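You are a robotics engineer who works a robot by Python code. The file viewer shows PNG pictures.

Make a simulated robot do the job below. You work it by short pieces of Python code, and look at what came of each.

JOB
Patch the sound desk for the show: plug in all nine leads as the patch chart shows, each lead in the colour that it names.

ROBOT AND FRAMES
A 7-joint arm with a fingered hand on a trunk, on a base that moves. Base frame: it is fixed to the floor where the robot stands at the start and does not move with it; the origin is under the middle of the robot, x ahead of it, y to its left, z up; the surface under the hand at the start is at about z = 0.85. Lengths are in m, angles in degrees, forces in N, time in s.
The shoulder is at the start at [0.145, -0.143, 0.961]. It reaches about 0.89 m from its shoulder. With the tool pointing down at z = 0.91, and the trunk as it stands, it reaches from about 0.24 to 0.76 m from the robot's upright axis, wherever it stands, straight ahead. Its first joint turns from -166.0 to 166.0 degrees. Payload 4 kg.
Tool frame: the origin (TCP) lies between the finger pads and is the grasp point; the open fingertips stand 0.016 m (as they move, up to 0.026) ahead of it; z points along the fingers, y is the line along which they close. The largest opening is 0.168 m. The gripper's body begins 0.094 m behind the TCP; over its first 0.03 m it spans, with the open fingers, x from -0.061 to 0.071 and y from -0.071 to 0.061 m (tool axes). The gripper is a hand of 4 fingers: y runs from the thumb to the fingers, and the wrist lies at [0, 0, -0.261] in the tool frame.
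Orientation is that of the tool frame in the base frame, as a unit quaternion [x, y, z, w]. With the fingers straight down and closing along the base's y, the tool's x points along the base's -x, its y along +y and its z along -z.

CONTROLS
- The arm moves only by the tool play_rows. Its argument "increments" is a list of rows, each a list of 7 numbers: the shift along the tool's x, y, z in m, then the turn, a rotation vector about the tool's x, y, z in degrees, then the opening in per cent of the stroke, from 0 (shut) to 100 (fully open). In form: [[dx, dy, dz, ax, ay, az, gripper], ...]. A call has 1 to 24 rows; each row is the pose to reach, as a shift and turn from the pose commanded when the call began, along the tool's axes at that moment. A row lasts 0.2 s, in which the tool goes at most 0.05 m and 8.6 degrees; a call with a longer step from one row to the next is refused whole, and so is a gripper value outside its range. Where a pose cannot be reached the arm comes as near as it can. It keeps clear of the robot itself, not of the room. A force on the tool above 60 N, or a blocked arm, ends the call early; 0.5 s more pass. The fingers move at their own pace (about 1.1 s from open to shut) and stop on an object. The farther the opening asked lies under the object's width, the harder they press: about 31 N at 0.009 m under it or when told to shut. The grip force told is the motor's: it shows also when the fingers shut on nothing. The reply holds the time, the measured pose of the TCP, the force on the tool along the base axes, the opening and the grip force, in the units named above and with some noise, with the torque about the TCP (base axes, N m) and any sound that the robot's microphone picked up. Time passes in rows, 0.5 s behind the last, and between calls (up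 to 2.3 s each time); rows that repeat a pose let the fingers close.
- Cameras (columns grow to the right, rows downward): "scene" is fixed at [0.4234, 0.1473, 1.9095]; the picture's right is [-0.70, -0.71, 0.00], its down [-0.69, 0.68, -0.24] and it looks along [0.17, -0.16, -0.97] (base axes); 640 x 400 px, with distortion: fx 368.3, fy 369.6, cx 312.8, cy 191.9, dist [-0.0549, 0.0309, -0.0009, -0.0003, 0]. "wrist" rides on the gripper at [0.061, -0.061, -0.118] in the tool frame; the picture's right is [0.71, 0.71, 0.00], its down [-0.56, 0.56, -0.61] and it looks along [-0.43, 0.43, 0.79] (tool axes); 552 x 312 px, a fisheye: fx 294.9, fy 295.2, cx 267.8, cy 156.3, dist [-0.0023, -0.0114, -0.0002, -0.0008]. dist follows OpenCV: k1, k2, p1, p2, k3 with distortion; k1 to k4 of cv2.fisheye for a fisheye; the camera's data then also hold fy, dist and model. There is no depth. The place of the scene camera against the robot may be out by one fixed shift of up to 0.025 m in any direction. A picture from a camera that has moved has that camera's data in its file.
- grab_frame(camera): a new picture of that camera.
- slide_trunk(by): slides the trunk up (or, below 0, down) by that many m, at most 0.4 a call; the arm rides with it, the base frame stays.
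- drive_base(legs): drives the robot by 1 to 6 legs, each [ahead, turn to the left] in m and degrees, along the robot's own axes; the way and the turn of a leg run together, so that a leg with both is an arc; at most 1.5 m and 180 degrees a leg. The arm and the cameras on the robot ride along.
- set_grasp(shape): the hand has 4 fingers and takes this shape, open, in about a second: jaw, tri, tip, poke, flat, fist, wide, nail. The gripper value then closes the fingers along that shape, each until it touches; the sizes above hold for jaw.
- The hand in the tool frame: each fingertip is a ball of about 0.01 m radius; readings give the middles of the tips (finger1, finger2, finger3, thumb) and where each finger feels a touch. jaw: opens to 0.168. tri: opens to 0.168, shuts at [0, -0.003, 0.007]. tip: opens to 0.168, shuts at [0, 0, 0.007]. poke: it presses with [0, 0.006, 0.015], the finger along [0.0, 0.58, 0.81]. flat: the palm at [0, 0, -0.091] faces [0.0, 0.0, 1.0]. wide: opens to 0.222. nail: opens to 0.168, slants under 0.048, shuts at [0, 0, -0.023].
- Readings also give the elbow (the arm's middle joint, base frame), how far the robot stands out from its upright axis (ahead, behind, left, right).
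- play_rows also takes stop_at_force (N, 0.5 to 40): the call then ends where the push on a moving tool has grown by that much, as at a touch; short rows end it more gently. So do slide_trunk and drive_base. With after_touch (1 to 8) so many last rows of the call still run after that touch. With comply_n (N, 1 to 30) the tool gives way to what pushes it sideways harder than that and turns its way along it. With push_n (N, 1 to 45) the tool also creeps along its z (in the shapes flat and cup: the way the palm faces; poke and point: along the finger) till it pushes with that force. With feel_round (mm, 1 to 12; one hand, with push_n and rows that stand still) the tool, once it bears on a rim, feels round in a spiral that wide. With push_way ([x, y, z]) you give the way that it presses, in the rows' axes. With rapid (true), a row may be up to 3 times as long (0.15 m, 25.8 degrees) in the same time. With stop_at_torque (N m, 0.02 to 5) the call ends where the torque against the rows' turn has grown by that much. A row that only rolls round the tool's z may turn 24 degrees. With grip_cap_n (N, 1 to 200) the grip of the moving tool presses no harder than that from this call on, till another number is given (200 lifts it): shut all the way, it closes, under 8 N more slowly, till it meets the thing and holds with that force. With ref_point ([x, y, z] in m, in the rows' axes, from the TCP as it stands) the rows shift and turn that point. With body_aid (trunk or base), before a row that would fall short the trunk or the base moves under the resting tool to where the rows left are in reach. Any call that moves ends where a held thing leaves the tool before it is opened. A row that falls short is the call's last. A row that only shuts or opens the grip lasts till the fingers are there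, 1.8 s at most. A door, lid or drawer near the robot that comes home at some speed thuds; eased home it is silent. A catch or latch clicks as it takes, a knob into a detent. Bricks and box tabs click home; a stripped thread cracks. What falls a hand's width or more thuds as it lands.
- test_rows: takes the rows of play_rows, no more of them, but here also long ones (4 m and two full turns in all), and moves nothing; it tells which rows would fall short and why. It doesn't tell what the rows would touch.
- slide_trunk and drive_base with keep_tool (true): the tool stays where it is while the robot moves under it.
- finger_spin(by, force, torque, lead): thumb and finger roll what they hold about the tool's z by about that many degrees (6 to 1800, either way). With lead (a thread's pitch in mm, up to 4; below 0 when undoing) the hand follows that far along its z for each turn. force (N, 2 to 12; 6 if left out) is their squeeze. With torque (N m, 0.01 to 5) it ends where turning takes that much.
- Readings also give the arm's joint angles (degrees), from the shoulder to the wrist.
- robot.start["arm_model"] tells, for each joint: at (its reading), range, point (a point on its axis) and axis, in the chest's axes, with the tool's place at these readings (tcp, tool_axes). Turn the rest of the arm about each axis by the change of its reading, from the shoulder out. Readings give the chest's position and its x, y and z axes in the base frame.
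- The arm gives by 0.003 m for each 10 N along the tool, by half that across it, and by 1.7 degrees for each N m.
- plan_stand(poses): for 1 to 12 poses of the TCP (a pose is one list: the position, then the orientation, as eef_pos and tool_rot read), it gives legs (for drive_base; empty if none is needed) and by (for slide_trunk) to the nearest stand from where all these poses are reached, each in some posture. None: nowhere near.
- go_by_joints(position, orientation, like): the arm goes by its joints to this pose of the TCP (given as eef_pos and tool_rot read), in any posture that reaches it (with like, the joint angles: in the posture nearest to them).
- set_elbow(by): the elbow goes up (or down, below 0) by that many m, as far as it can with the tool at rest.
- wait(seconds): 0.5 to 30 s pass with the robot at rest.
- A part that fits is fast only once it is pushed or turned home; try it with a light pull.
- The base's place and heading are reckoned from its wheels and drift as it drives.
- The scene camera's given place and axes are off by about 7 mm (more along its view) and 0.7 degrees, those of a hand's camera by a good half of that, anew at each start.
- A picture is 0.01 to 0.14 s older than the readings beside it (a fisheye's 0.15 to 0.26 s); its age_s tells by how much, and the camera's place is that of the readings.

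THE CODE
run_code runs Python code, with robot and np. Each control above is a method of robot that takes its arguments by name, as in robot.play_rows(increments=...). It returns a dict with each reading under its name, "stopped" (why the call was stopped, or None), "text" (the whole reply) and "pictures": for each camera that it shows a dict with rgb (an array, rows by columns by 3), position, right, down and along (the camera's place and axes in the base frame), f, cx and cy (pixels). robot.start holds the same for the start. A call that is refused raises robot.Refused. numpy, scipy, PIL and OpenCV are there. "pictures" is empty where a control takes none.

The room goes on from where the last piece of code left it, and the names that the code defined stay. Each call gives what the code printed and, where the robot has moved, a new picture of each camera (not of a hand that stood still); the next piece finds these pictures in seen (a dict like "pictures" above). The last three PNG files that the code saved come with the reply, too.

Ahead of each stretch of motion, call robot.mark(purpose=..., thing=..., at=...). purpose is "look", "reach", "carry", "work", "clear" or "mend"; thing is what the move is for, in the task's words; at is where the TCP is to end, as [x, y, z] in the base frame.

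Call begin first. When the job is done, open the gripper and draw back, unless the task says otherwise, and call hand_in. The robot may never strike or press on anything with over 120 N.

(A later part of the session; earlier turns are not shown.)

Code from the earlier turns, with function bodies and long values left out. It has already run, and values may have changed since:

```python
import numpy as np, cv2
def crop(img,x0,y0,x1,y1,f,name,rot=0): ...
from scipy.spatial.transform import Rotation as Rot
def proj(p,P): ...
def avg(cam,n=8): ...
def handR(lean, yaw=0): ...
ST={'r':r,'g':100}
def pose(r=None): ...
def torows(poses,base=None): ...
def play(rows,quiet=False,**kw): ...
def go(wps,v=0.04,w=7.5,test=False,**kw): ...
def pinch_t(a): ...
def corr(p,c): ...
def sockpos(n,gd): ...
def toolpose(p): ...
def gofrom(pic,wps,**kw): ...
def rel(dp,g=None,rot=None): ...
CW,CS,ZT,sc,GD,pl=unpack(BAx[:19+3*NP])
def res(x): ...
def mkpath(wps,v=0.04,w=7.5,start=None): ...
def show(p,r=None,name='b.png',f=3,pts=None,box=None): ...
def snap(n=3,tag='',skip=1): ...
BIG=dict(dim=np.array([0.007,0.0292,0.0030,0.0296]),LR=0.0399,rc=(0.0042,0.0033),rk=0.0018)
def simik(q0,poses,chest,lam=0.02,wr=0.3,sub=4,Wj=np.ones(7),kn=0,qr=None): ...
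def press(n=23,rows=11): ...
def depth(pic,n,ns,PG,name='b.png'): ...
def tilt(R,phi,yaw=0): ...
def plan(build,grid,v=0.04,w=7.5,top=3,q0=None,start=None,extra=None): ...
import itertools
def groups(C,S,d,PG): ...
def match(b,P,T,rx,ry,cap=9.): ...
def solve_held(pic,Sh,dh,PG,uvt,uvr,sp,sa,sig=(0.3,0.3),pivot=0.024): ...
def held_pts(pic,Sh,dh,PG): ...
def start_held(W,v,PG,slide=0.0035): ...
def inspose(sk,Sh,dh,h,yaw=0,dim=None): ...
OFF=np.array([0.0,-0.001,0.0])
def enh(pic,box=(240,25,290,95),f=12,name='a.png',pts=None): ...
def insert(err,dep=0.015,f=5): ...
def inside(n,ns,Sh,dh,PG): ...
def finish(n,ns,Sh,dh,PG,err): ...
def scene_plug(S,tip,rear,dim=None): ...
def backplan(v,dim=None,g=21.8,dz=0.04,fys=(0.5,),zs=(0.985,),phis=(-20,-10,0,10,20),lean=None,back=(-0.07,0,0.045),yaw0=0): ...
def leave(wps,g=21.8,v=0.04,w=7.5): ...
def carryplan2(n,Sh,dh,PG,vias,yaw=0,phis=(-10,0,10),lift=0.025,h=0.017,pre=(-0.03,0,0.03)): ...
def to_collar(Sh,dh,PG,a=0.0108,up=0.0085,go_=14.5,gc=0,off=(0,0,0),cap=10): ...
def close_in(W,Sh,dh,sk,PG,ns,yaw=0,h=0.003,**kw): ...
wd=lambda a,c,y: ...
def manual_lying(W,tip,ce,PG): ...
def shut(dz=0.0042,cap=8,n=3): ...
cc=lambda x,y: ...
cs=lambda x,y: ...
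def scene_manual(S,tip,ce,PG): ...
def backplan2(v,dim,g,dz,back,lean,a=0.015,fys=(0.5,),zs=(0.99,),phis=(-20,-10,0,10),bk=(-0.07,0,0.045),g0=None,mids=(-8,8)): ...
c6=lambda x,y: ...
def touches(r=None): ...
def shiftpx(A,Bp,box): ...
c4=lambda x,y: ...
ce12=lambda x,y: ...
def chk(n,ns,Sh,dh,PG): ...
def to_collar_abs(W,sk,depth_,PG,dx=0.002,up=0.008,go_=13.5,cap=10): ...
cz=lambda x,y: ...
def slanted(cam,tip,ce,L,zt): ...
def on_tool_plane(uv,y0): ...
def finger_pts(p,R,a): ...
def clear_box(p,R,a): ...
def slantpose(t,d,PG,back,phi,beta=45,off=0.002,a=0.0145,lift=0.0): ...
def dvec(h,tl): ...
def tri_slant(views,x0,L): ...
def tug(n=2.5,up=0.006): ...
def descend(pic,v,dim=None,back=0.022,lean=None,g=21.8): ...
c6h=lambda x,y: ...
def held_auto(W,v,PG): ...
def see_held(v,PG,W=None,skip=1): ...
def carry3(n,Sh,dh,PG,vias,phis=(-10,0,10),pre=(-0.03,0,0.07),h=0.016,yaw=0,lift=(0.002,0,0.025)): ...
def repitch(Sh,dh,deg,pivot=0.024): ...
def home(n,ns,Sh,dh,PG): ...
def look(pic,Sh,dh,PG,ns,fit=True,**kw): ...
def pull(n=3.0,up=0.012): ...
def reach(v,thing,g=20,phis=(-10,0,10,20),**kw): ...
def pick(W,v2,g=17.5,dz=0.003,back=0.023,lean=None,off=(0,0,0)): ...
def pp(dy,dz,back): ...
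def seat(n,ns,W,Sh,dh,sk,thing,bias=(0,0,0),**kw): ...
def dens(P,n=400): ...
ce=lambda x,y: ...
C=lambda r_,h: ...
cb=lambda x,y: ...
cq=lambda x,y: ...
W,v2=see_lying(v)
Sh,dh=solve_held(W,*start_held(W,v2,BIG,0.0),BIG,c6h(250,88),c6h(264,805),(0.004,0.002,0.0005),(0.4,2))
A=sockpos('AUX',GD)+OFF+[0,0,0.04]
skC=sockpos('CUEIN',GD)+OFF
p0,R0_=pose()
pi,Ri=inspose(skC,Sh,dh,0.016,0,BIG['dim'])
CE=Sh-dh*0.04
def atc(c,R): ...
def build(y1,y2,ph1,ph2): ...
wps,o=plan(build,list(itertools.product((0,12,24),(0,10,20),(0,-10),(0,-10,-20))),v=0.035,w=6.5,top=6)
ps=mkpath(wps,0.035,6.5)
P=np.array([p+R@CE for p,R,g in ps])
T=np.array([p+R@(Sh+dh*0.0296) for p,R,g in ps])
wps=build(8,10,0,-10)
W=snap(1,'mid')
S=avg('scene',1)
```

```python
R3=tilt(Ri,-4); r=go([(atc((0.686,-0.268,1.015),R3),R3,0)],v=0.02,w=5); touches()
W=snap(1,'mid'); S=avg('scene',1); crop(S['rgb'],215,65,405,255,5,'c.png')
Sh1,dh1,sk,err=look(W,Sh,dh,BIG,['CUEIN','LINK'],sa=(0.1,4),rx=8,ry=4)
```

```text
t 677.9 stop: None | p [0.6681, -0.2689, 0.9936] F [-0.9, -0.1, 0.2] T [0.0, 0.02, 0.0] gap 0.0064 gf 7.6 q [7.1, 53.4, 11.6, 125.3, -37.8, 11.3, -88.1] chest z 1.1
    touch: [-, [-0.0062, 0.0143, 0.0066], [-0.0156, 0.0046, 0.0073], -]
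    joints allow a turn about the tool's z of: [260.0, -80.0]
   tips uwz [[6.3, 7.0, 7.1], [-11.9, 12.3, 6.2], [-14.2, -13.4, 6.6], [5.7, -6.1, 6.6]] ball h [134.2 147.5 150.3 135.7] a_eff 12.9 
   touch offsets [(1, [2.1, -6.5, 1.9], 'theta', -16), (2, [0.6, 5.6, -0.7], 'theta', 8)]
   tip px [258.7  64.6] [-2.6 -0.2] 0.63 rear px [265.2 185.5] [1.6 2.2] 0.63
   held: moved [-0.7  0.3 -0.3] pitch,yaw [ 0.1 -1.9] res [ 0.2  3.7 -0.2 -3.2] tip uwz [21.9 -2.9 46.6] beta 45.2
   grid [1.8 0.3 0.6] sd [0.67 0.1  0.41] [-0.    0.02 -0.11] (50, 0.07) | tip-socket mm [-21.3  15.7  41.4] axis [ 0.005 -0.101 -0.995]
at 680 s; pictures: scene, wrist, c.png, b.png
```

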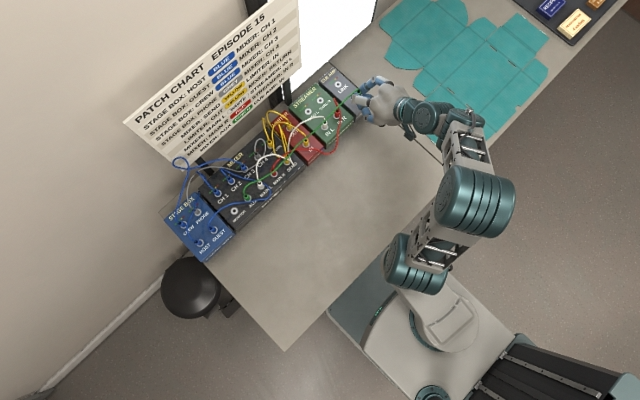

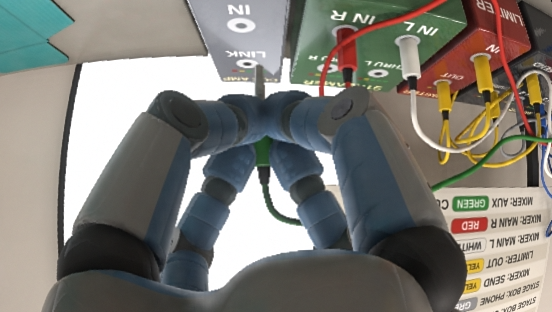

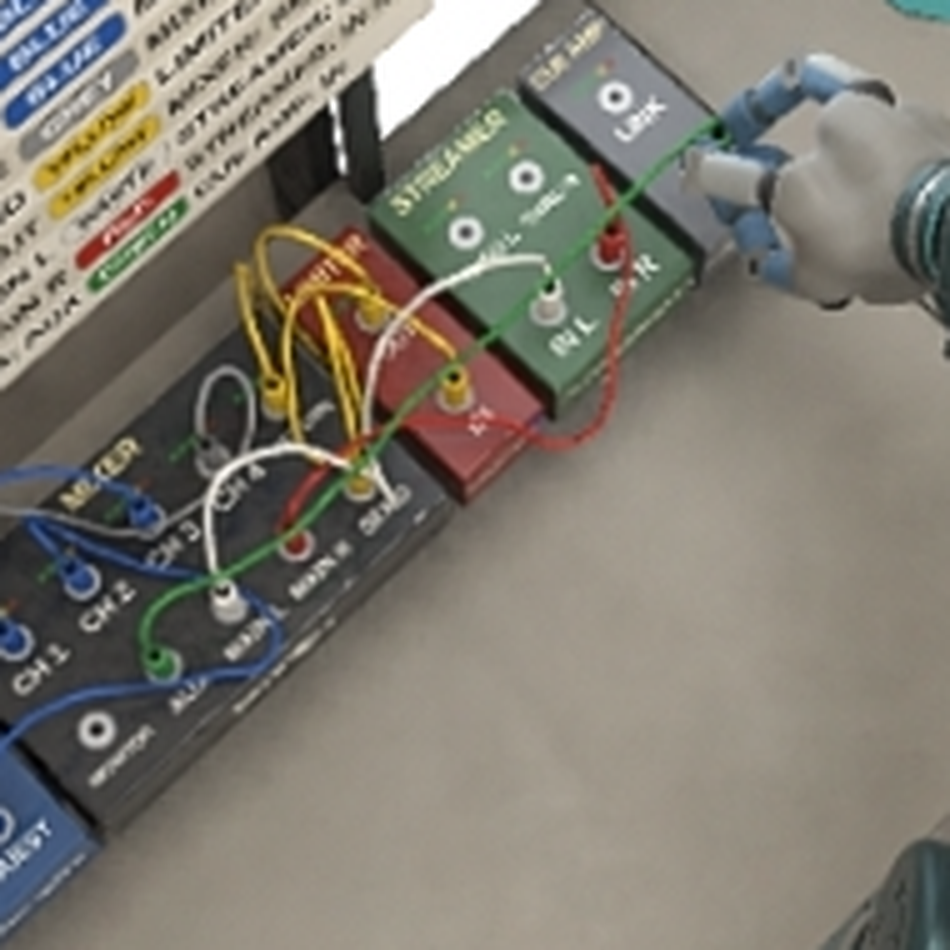

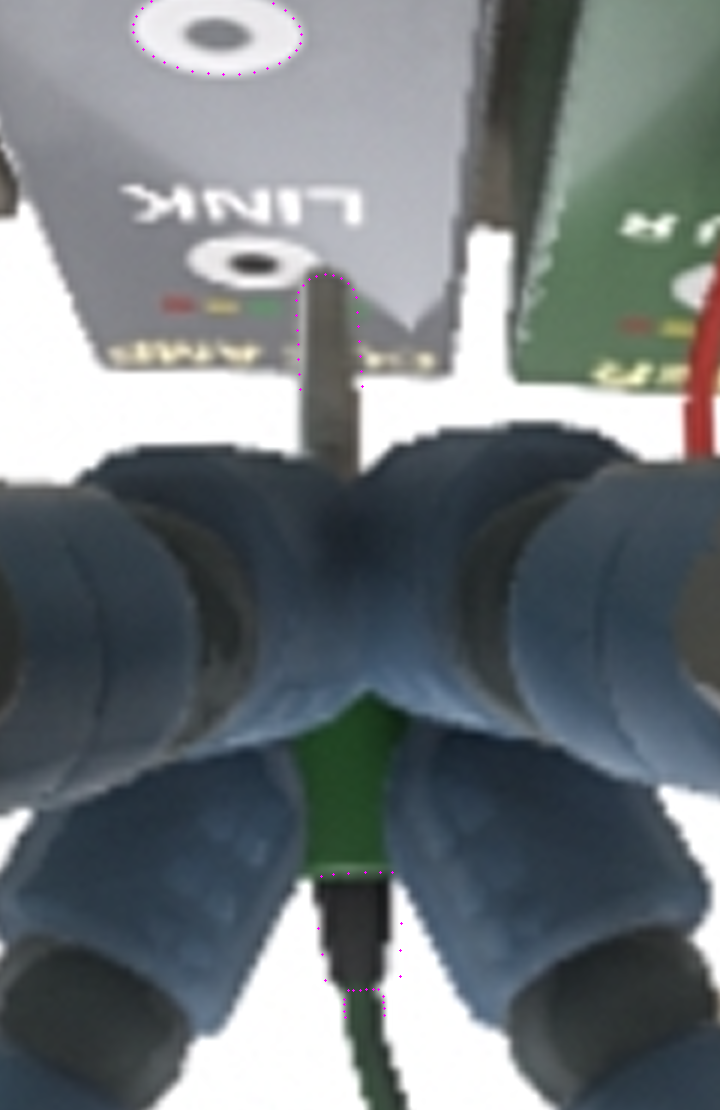

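```python
Sh,dh=solve_held(W,Sh,dh,BIG,np.array([259.0,64.3]),np.array([263.9,184.3]),(0.001,0.001,0.0002),(0.1,4))
pi,Ri=inspose(sk,Sh,dh,0.014,0,BIG['dim']); r=gofrom(W,[(pi,Ri,0)],v=0.008,w=3); touches()
W=snap(1,'over'); S=avg('scene',1); crop(S['rgb'],215,65,405,255,5,'c.png')
Sh1,dh1,sk,err=look(W,Sh,dh,BIG,['CUEIN'],sa=(0.1,4),rx=6,ry=2)
```

```text
held: moved [-0.2 -0.2 -0.2] pitch,yaw [ 0.1 -1.2] res [ 0.1  2.4 -0.1 -2. ] tip uwz [22.2 -2.7 47.1] beta 45.2
t 683.2 stop: None | p [0.6894, -0.2903, 0.9671] F [-0.9, 0.9, -0.7] T [-0.01, 0.02, -0.02] gap 0.0064 gf 8.2 q [10.3, 49.4, 21.7, 117.2, -39.6, 11.8, -85.2] chest z 1.1
    touch: [-, [-0.0063, 0.014, 0.0071], [-0.0148, 0.005, 0.0071], -]
    joints allow a turn about the tool's z of: [250.0, -90.0]
   tips uwz [[6.3, 7.0, 7.1], [-11.9, 12.3, 6.2], [-14.2, -13.4, 6.6], [5.7, -6.1, 6.6]] ball h [108.2 122.  122.7 108.7] a_eff 12.9 
   touch offsets [(1, [2.4, -6.9, 0.9], 'theta', -7), (2, [0.2, 6.4, -0.3], 'theta', 3)]
   tip px [256.2  65.2] [-2.8  0.2] 0.91 rear px [266.3 183.1] [ 2.4 -0.6] 0.64
   held: moved [0.2 0.6 0.1] pitch,yaw [-0.  -2.5] res [-0.1 -0.6 -0.1  0.6] tip uwz [22.2 -4.4 47.1] beta 45.2
   grid [ 1.6 -0.8 -0.5] sd [0.62 0.05 0.34] [0. 0. 0.] (32, 0.08) | tip-socket mm [-1.  -1.9 14.8] axis [-0.004 -0.046 -0.999]
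at 685 s; pictures: scene, wrist, c.png, b.png
```

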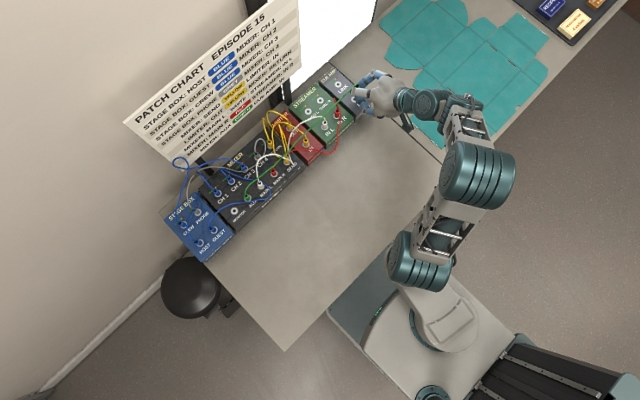

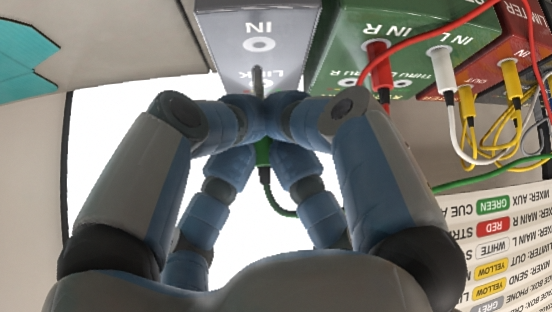

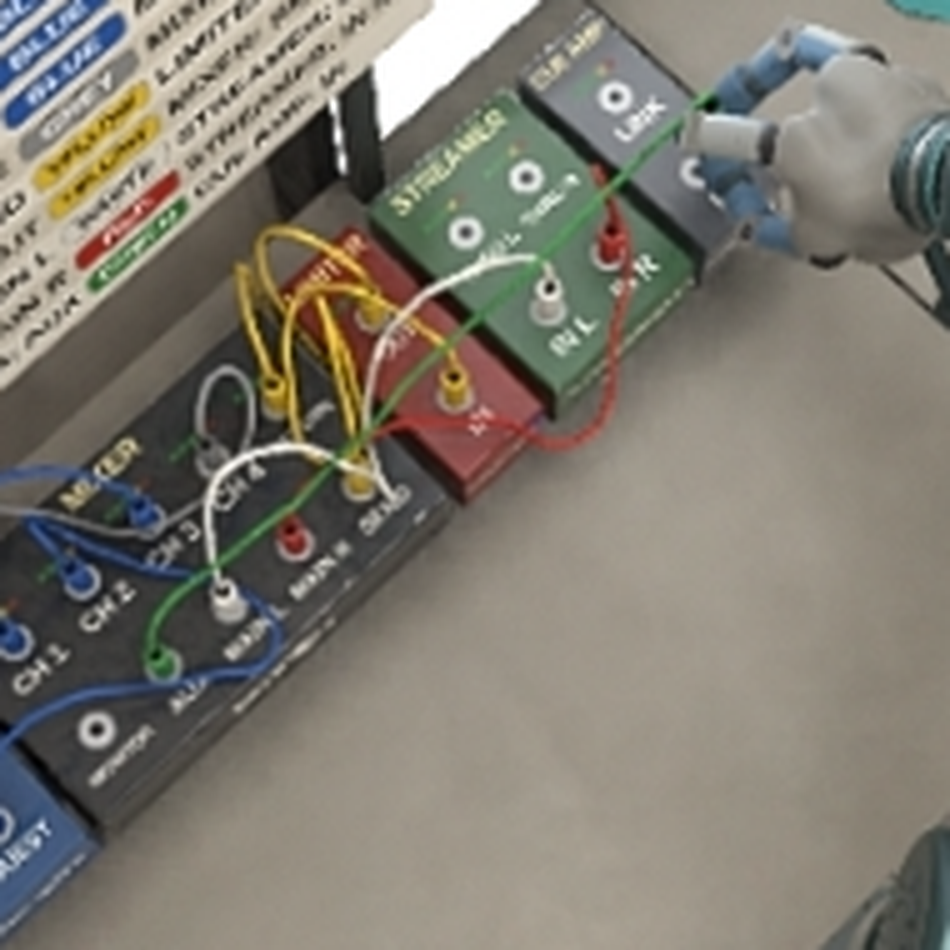

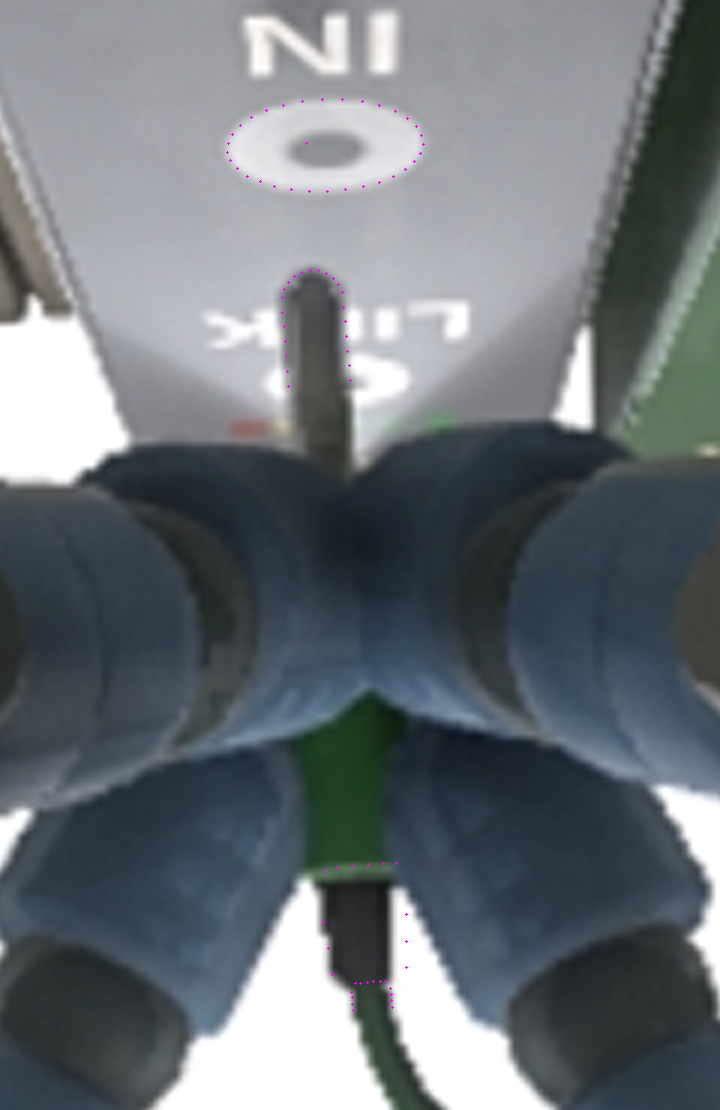

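```python
def tipfit(W,Sh,dh):
    b=corr(W,CW); p,R=toolpose(W); G,kp=groups(b['position'],p+R@Sh,R@dh,BIG); uv=proj(b,np.array(kp)); dt,st=match(b,*G[0],5,2.4); print('   tip px',(uv[0]+dt).round(1),dt.round(1),round(float(st),2))
    return solve_held(W,Sh,dh,BIG,uv[0]+dt,uv[1],(0.0003,0.0001,0.0001),(0.1,4),sig=(0.2,20))
Sh,dh=solve_held(W,Sh,dh,BIG,np.array([256.2,65.0]),np.array([264.9,184.0]),(0.001,0.001,0.0002),(0.1,4))
robot.mark(purpose='work',thing='green plug into CUE AMP IN',at=[float(x) for x in pose()[0]-[0,0,0.028]])
pi,Ri=inspose(sk,Sh,dh,0.003,0,BIG['dim']); Ri=tilt(Ri,-0.3); pi=sk+[0,0,0.003]-Ri@(Sh+dh*0.0296)
r=gofrom(W,[(pi,Ri,0)],v=0.008)
W=snap(1,'near',skip=1); Sh,dh=tipfit(W,Sh,dh); Sh,dh,sk,err=look(W,Sh,dh,BIG,['CUEIN'],fit=False); enh(W,pts=held_pts(W,Sh,dh,BIG),name='c.png')
```

```text
held: moved [-0.1  0.  -0.1] pitch,yaw [ 0.  -1.8] res [ 0.1  0.8 -0.1 -0.7] tip uwz [22.1 -4.3 46.9] beta 45.2
t 686.4 stop: None | p [0.6912, -0.2891, 0.9562] F [0.1, 0.3, -0.7] T [-0.01, 0.01, -0.03] gap 0.0064 gf 7.9 q [11.0, 49.0, 24.2, 116.8, -40.6, 10.9, -85.0] chest z 1.1
    touch: [-, [-0.0059, 0.0136, 0.0074], [-0.015, 0.0054, 0.0069], -]
    joints allow a turn about the tool's z of: [250.0, -90.0]
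   tip px [255.8  65.4] [-0.4  0.2] 0.86
   held: moved [-0.1 -0.   0. ] pitch,yaw [-0.  -0.3] res [-0.  -0.1  0.   0. ] tip uwz [22.  -4.6 46.8] beta 45.2
   grid [-0.1 -0.9 -0.6] sd [0.65 0.05 0.31] [0. 0. 0.] (30, 0.07) | tip-socket mm [ 0.9 -0.5  2.9] axis [ 0.005 -0.008 -1.   ]
at 688 s; pictures: scene, wrist, b.png, c.png
```

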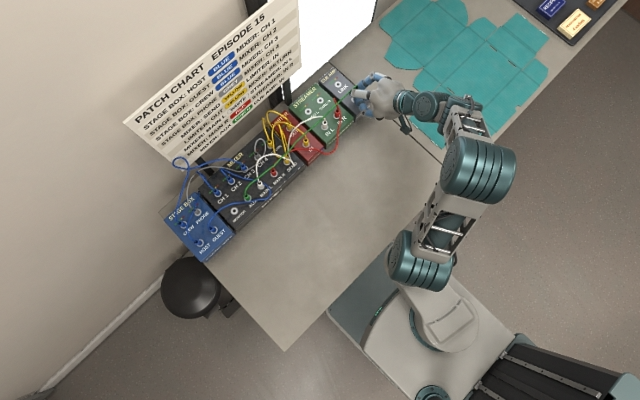

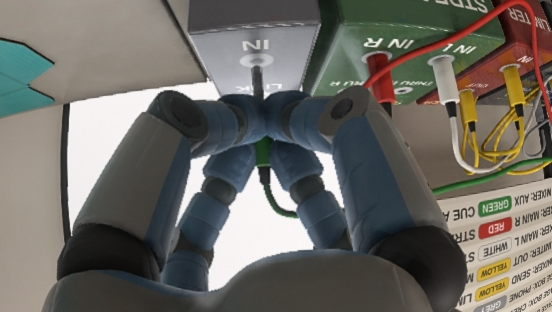

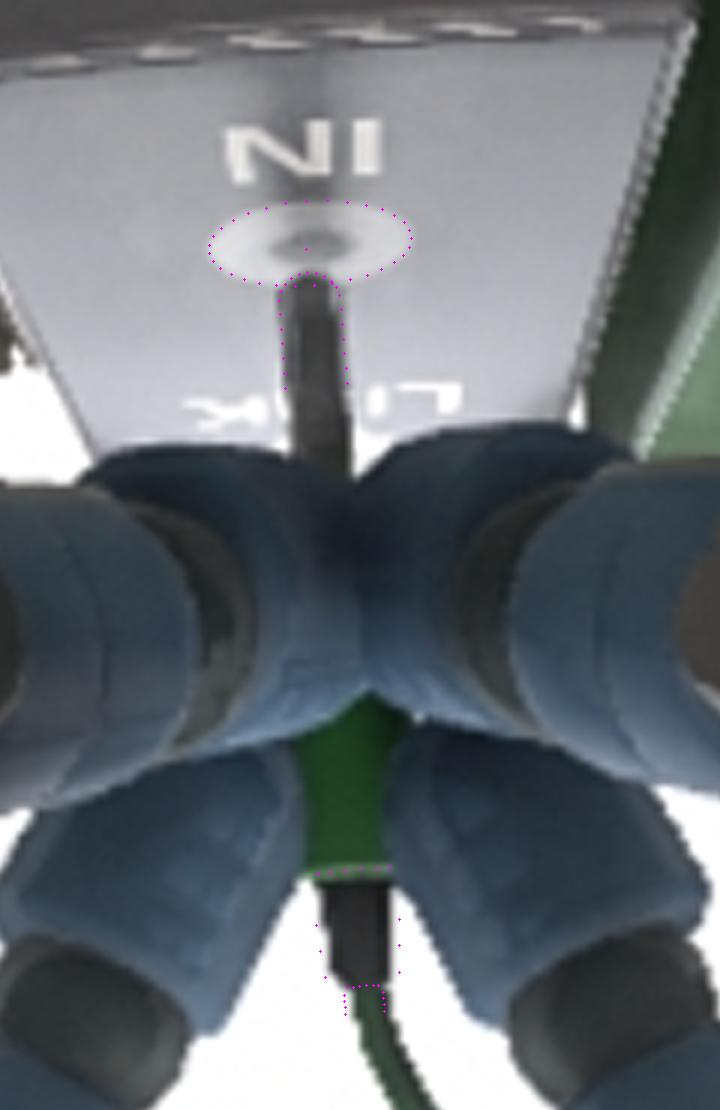

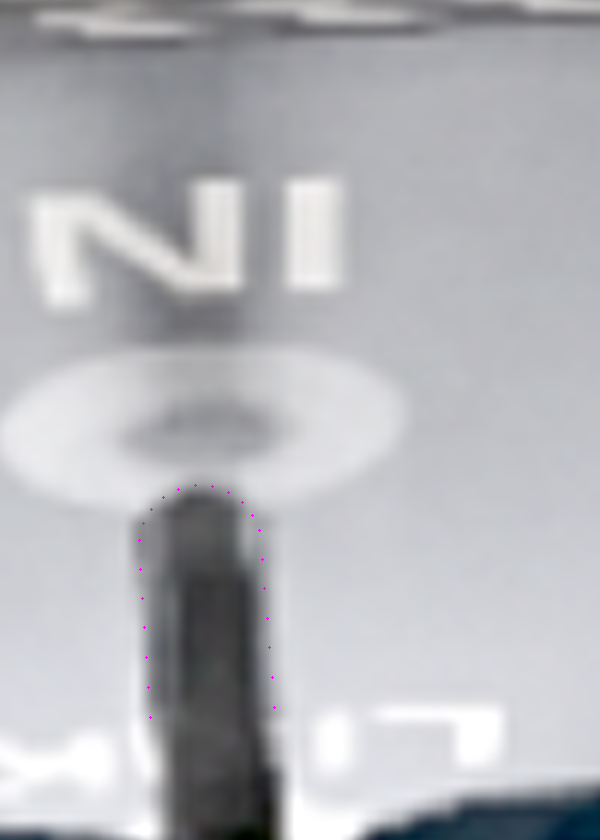

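```python
r=insert(np.array([0.0006,-0.0005,0.003]),dep=0.016); e,dr=inside('CUEIN',['CUEIN'],Sh,dh,BIG)
```

```text
t 692.4 stop: stopped in row 6: the force on the tool changed by as much as was asked; the commanded pose now lies on the row's line, as far along as the tool got | p [0.6902, -0.2876, 0.94] F [-1.7, 0.1, -2.5] T [-0.03, 0.02, -0.01] gap 0.0064 gf 7.5 q [11.0, 49.1, 26.5, 117.6, -40.3, 8.5, -87.1] chest z 1.0999
    touch: [-, [-0.0059, 0.0131, 0.0074], [-0.0152, 0.0051, 0.0079], -]
    joints allow a turn about the tool's z of: [250.0, -80.0]
    stopped in row 6: the force on the tool changed by as much as was asked; the commanded pose now lies on the row's line, as far along as the tool got
   tip-socket [  0.2   0.1 -12.4] (29, 0.11) collar shift px [ 0.  -1.2] 0.61
at 693 s; pictures: scene, wrist, a.png
```

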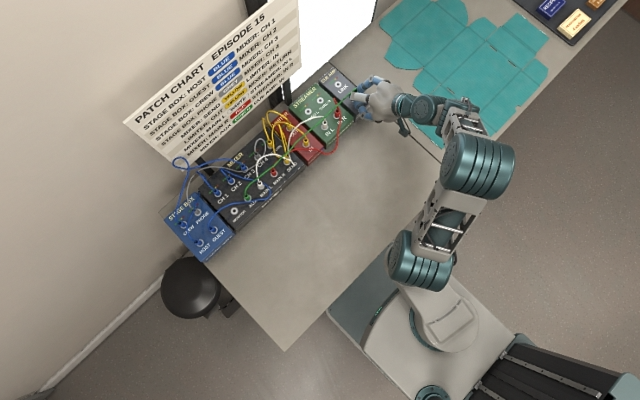

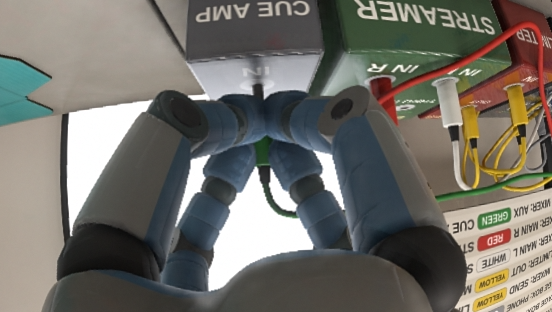

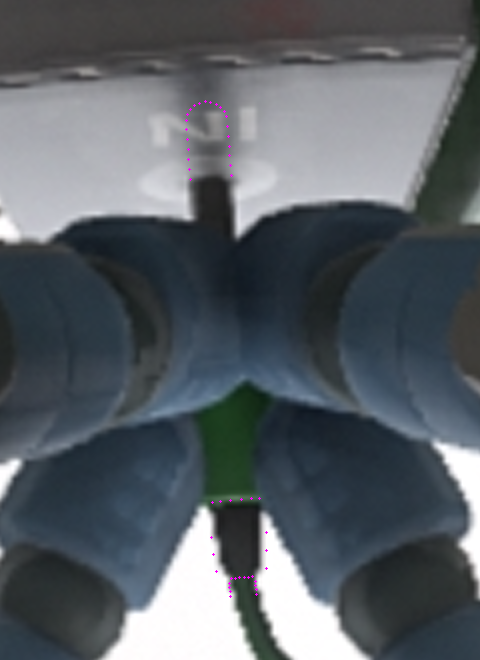

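```python
_,R=pose(); Rn=handR(-45,0); a=0.0108
D=R@(Sh-dh*(0.0292+0.0085))-Rn@pinch_t(a)+[0,0.0008,0]; rv=np.degrees(Rot.from_matrix(R.T@Rn).as_rotvec()); print((D*1000).round(1),rv.round(1))
def row(f,fr,g): 
    x=rel(D*np.array(f),g); x=list(x); x[3:6]=[float(t) for t in rv*fr]; return x
print(rel(D,14.5),row(1,1,14.5))
r=play([row(0,0,14.5),row([0.3,0.5,0.7],0.6,14.5),row(1,1,14.5),row(1,1,0)],grip_cap_n=10); touches()
W=snap(1,'collar',skip=0); show(W,None,'a.png',f=5,box=(205,40,325,225))
```

```text
[ 4.9 -0.  16. ] [ 2.1 -1.2 -2.6]
[-0.009799467623878866, 0.011196538259765819, -0.00758535355997096, 0, 0, 0, 14.5] [-0.009799467623878866, 0.011196538259765819, -0.00758535355997096, 2.133018497568972, -1.1613730411348289, -2.635118526913287, 14.5]
t 698.6 stop: None | p [0.6952, -0.2882, 0.957] F [-1.8, 0.7, 0.6] T [-0.05, 0.04, -0.01] gap 0.0036 gf 6.9 q [9.3, 48.7, 22.9, 117.3, -37.2, 9.4, -86.3] chest z 1.1
    touch: [-, [-0.0057, 0.011, 0.007], [-0.0077, 0.0018, 0.0072], -]
    joints allow a turn about the tool's z of: [250.0, -80.0]
   tips uwz [[6.3, 7.0, 7.1], [-11.6, 12.0, 6.7], [-9.7, -10.0, 7.0], [6.2, -7.1, 7.3]] ball h [ 98.  110.9 109.3  97.9] a_eff 11.0 
   touch offsets [(1, [0.3, -8.3, -0.1], 'theta', 1), (2, [-1.9, 5.8, -2.2], 'theta', 20)]
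at 699 s; pictures: scene, wrist, a.png
```

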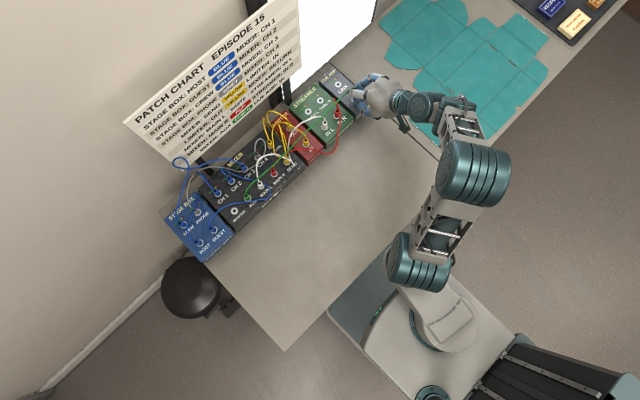

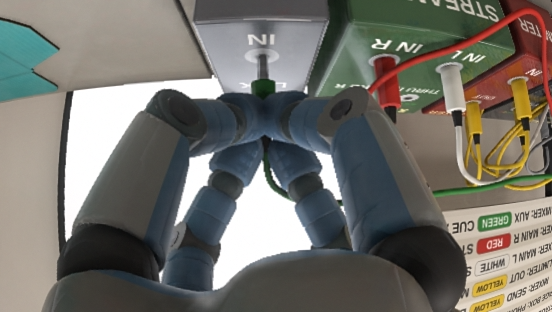

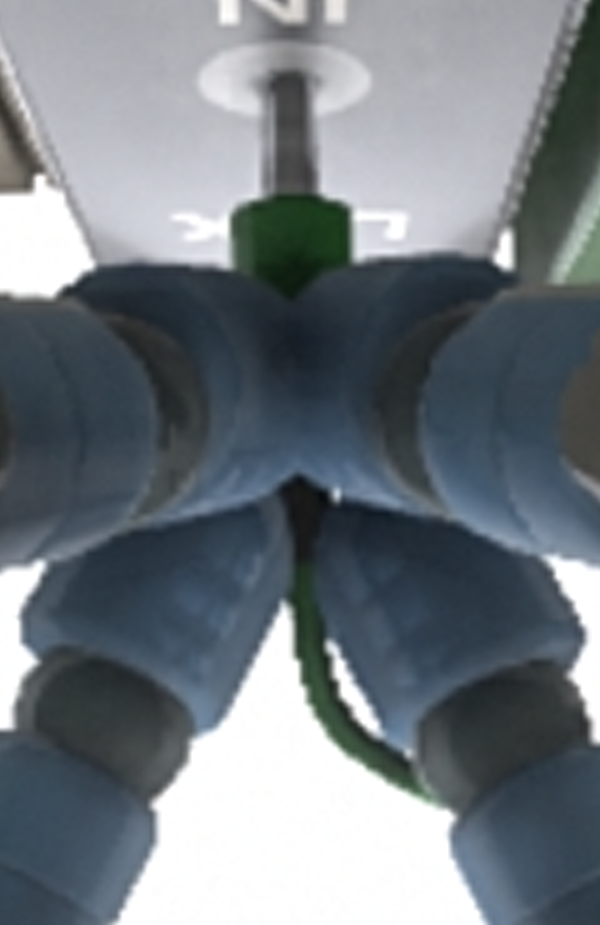

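```python
r=press()
if 'snap' in r['text']: r=pull()
depth(snap(1,'home',skip=0),'CUEIN',['CUEIN'],BIG)
```

```text
t 701.1 stop: None | p [0.6931, -0.2905, 0.9378] F [-1.4, -0.6, 19.7] T [-0.1, -0.26, 0.0] gap 0.0028 gf 4.8 q [9.8, 49.1, 26.8, 118.8, -38.3, 4.4, -90.3] chest z 1.1006
    mean force: [-2.13, -0.72, 11.72]
    touch: [-, [-0.0036, 0.0098, 0.0091], [-0.0094, 0.0007, 0.0109], -]
    joints allow a turn about the tool's z of: [260.0, -80.0]
    heard: snap
   tips uwz [[6.7, 5.9, 7.1], [-11.7, 11.7, 6.6], [-9.8, -8.8, 7.3], [6.2, -7.1, 7.3]]
t 702.8 stop: None | p [0.6951, -0.2892, 0.9406] F [-2.6, -1.7, 0.3] T [-0.05, 0.08, 0.02] gap 0.0022 gf 9.6 q [9.7, 48.6, 25.5, 118.2, -37.5, 6.7, -88.4] chest z 1.1
    mean force: [-1.87, -1.53, -0.31]
    touch: [-, [-0.0042, 0.0104, 0.0083], [-0.0089, 0.0034, 0.0093], -]
    joints allow a turn about the tool's z of: [260.0, -80.0]
   balls rel socket mm [[-16.4, 3.0, 25.3], [-4.3, 8.0, 38.8], [-5.5, -12.0, 36.7], [-15.1, -7.9, 26.6]] (14, 0.31)
at 703 s; pictures: scene, wrist, b.png
```

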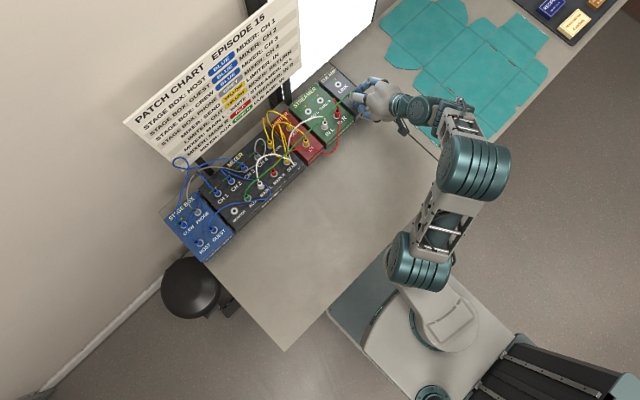

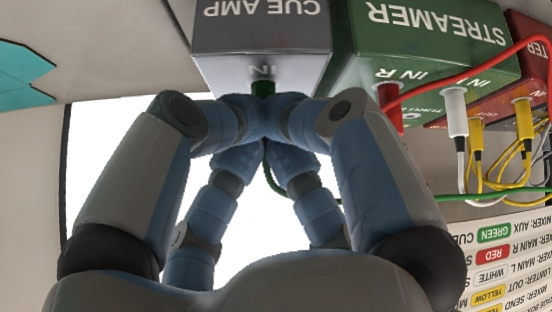

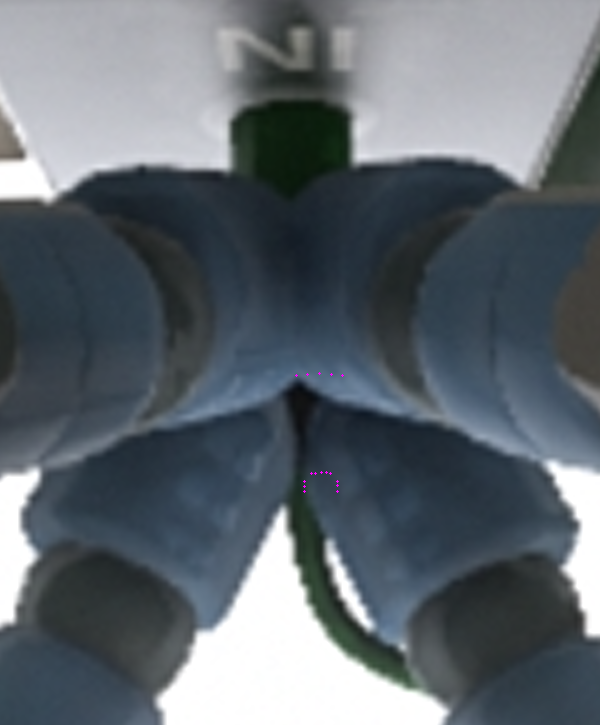

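```python
p0,R0_=pose(); bk=np.array([-0.07,0,0.045])
wps=[(p0+bk*0.07,R0_,20,0.008),(p0+bk,handR(-40,0),20,0.035),(np.array([0.54,-0.25,1.035]),handR(-28,22),20)]
ps=mkpath(wps,0.035,7); r=ST['r']; o=simik(np.array(r['joint angles']),ps,np.array(r['chest position']),sub=2); print(o.round(0))
assert o[:,7].max()<3
rows=[(p0,R0_,20)]+[(a_,b_,float(np.clip(20+(0.63-a_[0])/0.09*70,20,90))) for a_,b_,c_ in ps]
print([round(x[2]) for x in rows])
robot.mark(purpose='clear',thing='the patched sound desk',at=[0.54,-0.25,1.035])
r=play(torows(rows))
W=snap(3,'final'); S=avg('scene',3); crop(S['rgb'],155,55,385,275,5,'b.png'); crop(W['rgb'],0,0,552,312,3,'a.png')
```

```text
[[ 10.  49.  25. 118. -38.   7. -88.   0.]
 [ 10.  50.  21. 120. -37.  11. -88.   0.]
 [ 12.  52.  14. 124. -38.  17. -89.   0.]
 [ 13.  54.   9. 124. -40.  24. -90.   0.]
 [ 15.  54.   5. 123. -42.  33. -93.   0.]
 [ 17.  54.   2. 122. -44.  41. -95.   0.]
 [ 18.  53.  -1. 122. -47.  48. -97.   0.]
 [ 19.  53.  -2. 121. -49.  52. -98.   0.]]
[20, 20, 20, 20, 31, 50, 67, 83, 90]
t 705.7 stop: None | p [0.5391, -0.2497, 1.0368] F [0.2, -0.3, 0.7] T [-0.02, 0.01, -0.01] gap 0.151 gf 0.1 q [19.4, 52.5, -2.1, 121.8, -48.8, 51.3, -97.6] chest z 1.1
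    joints allow a turn about the tool's z of: [270.0, -70.0]
at 706 s; pictures: scene, wrist, b.png, a.png
```

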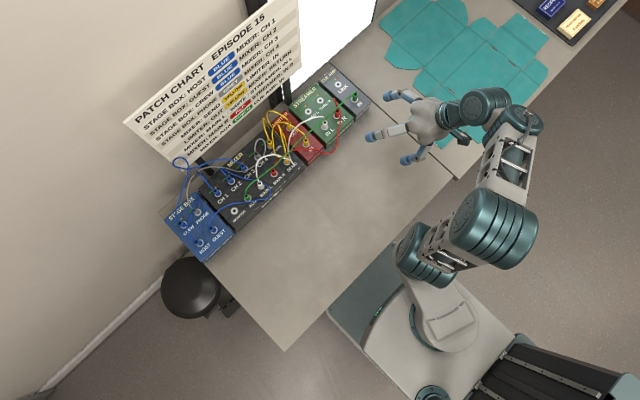

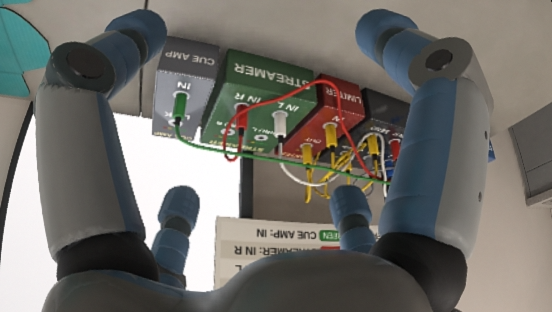

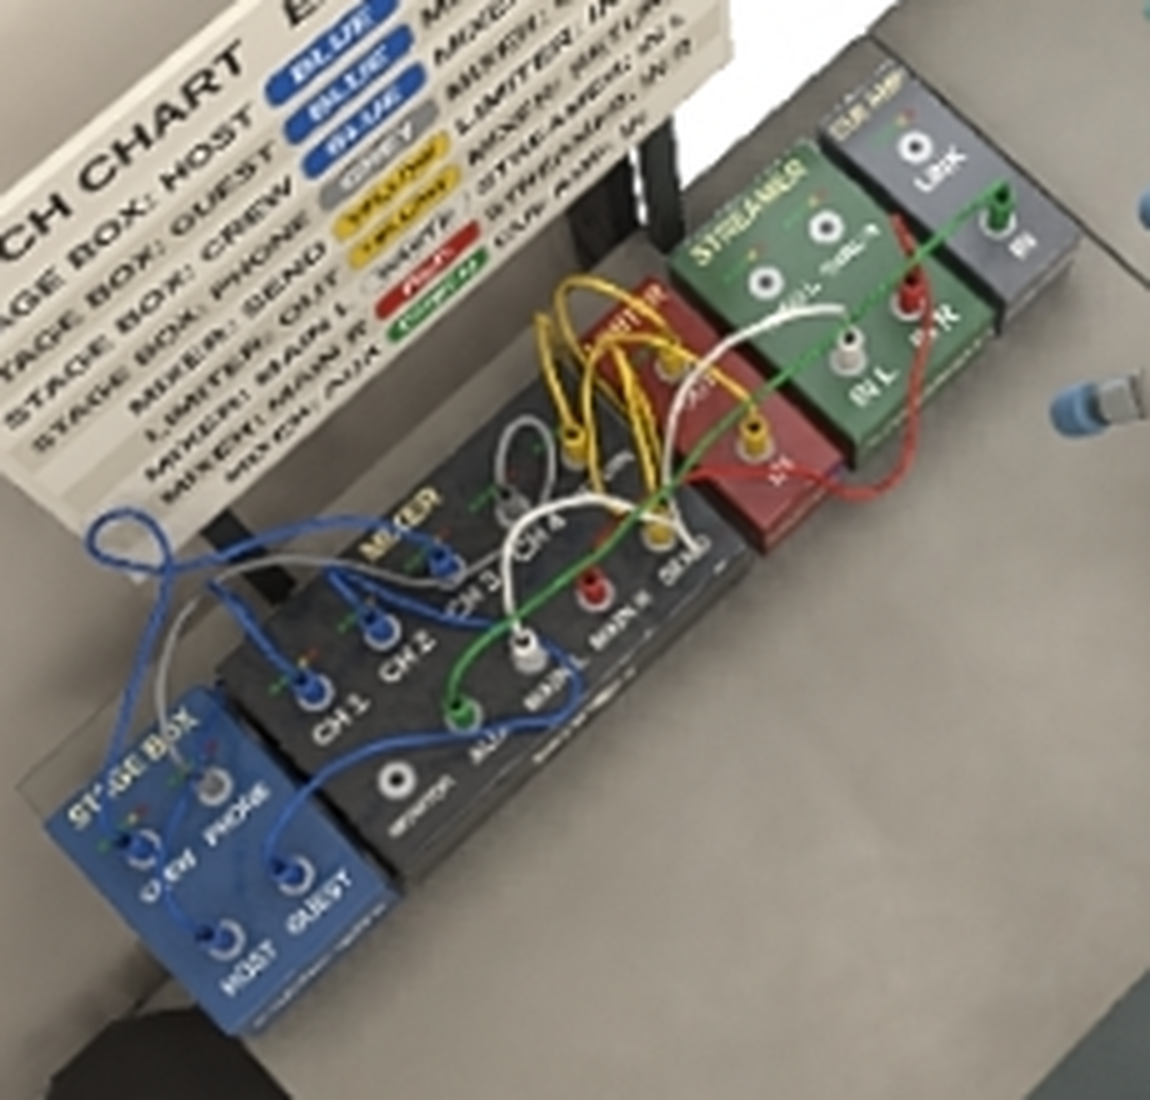

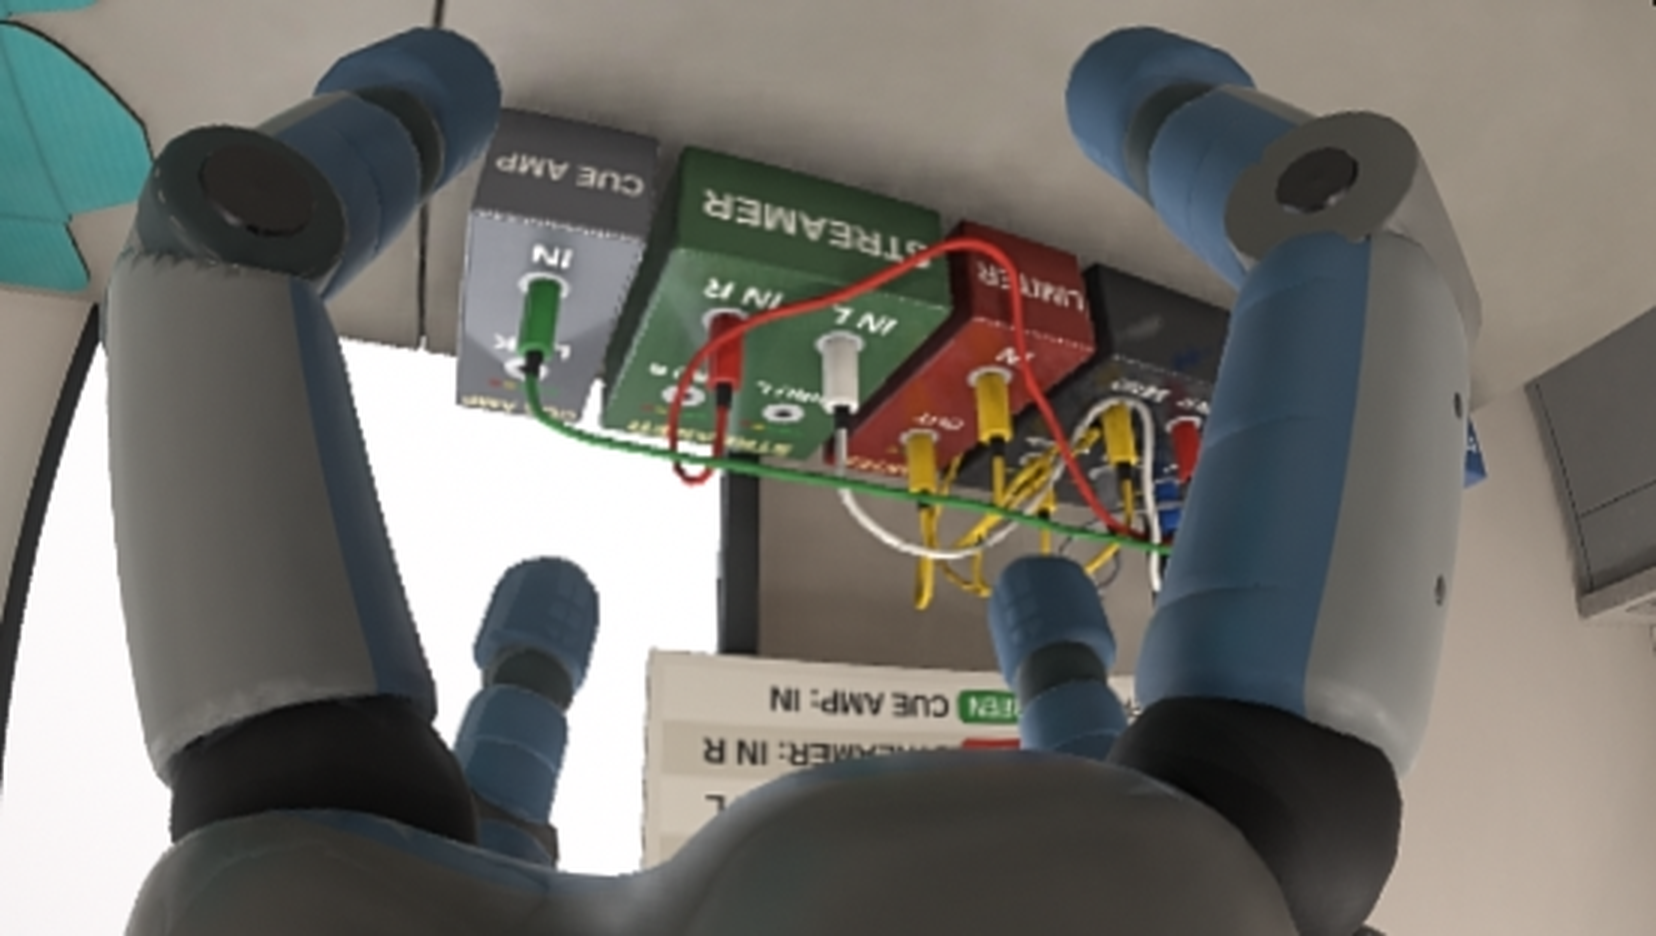

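```python
S=avg('scene',4); bs=corr(S,CS)
names=[n for n in ['HOST','GUEST','CREW','PHONE','CH1','CH2','CH3','CH4','RETURN','SEND','LIMIN','LIMOUT','OUT','MAINL','MAINR','AUX','INL','INR','CUEIN'] if not isinstance((lambda: None)(),int)]
P=[]
for n in names:
    try: P.append(sockpos(n,GD))
    except Exception as e: print('no',n)
P=np.array(P); print(len(P))
show(bs,None,'a.png',f=5,box=(155,55,385,275),pts=proj(bs,P+[0,0,0.035]))
from PIL import Image
S0=robot.start['pictures']['scene']['rgb']; Image.fromarray(np.concatenate([S0,np.clip(S['rgb'],0,255).astype(np.uint8)],0)).resize((1120,1400),Image.LANCZOS).save('b.png')
W=snap(4,'final'); Image.fromarray(np.clip(W['rgb'],0,255).astype(np.uint8)[60:215,150:420][::-1,::-1]).resize((1350,775),Image.BICUBIC).save('c.png')
```

```text
no LIMOUT
18
at 706 s; pictures: a.png, b.png, c.png
```

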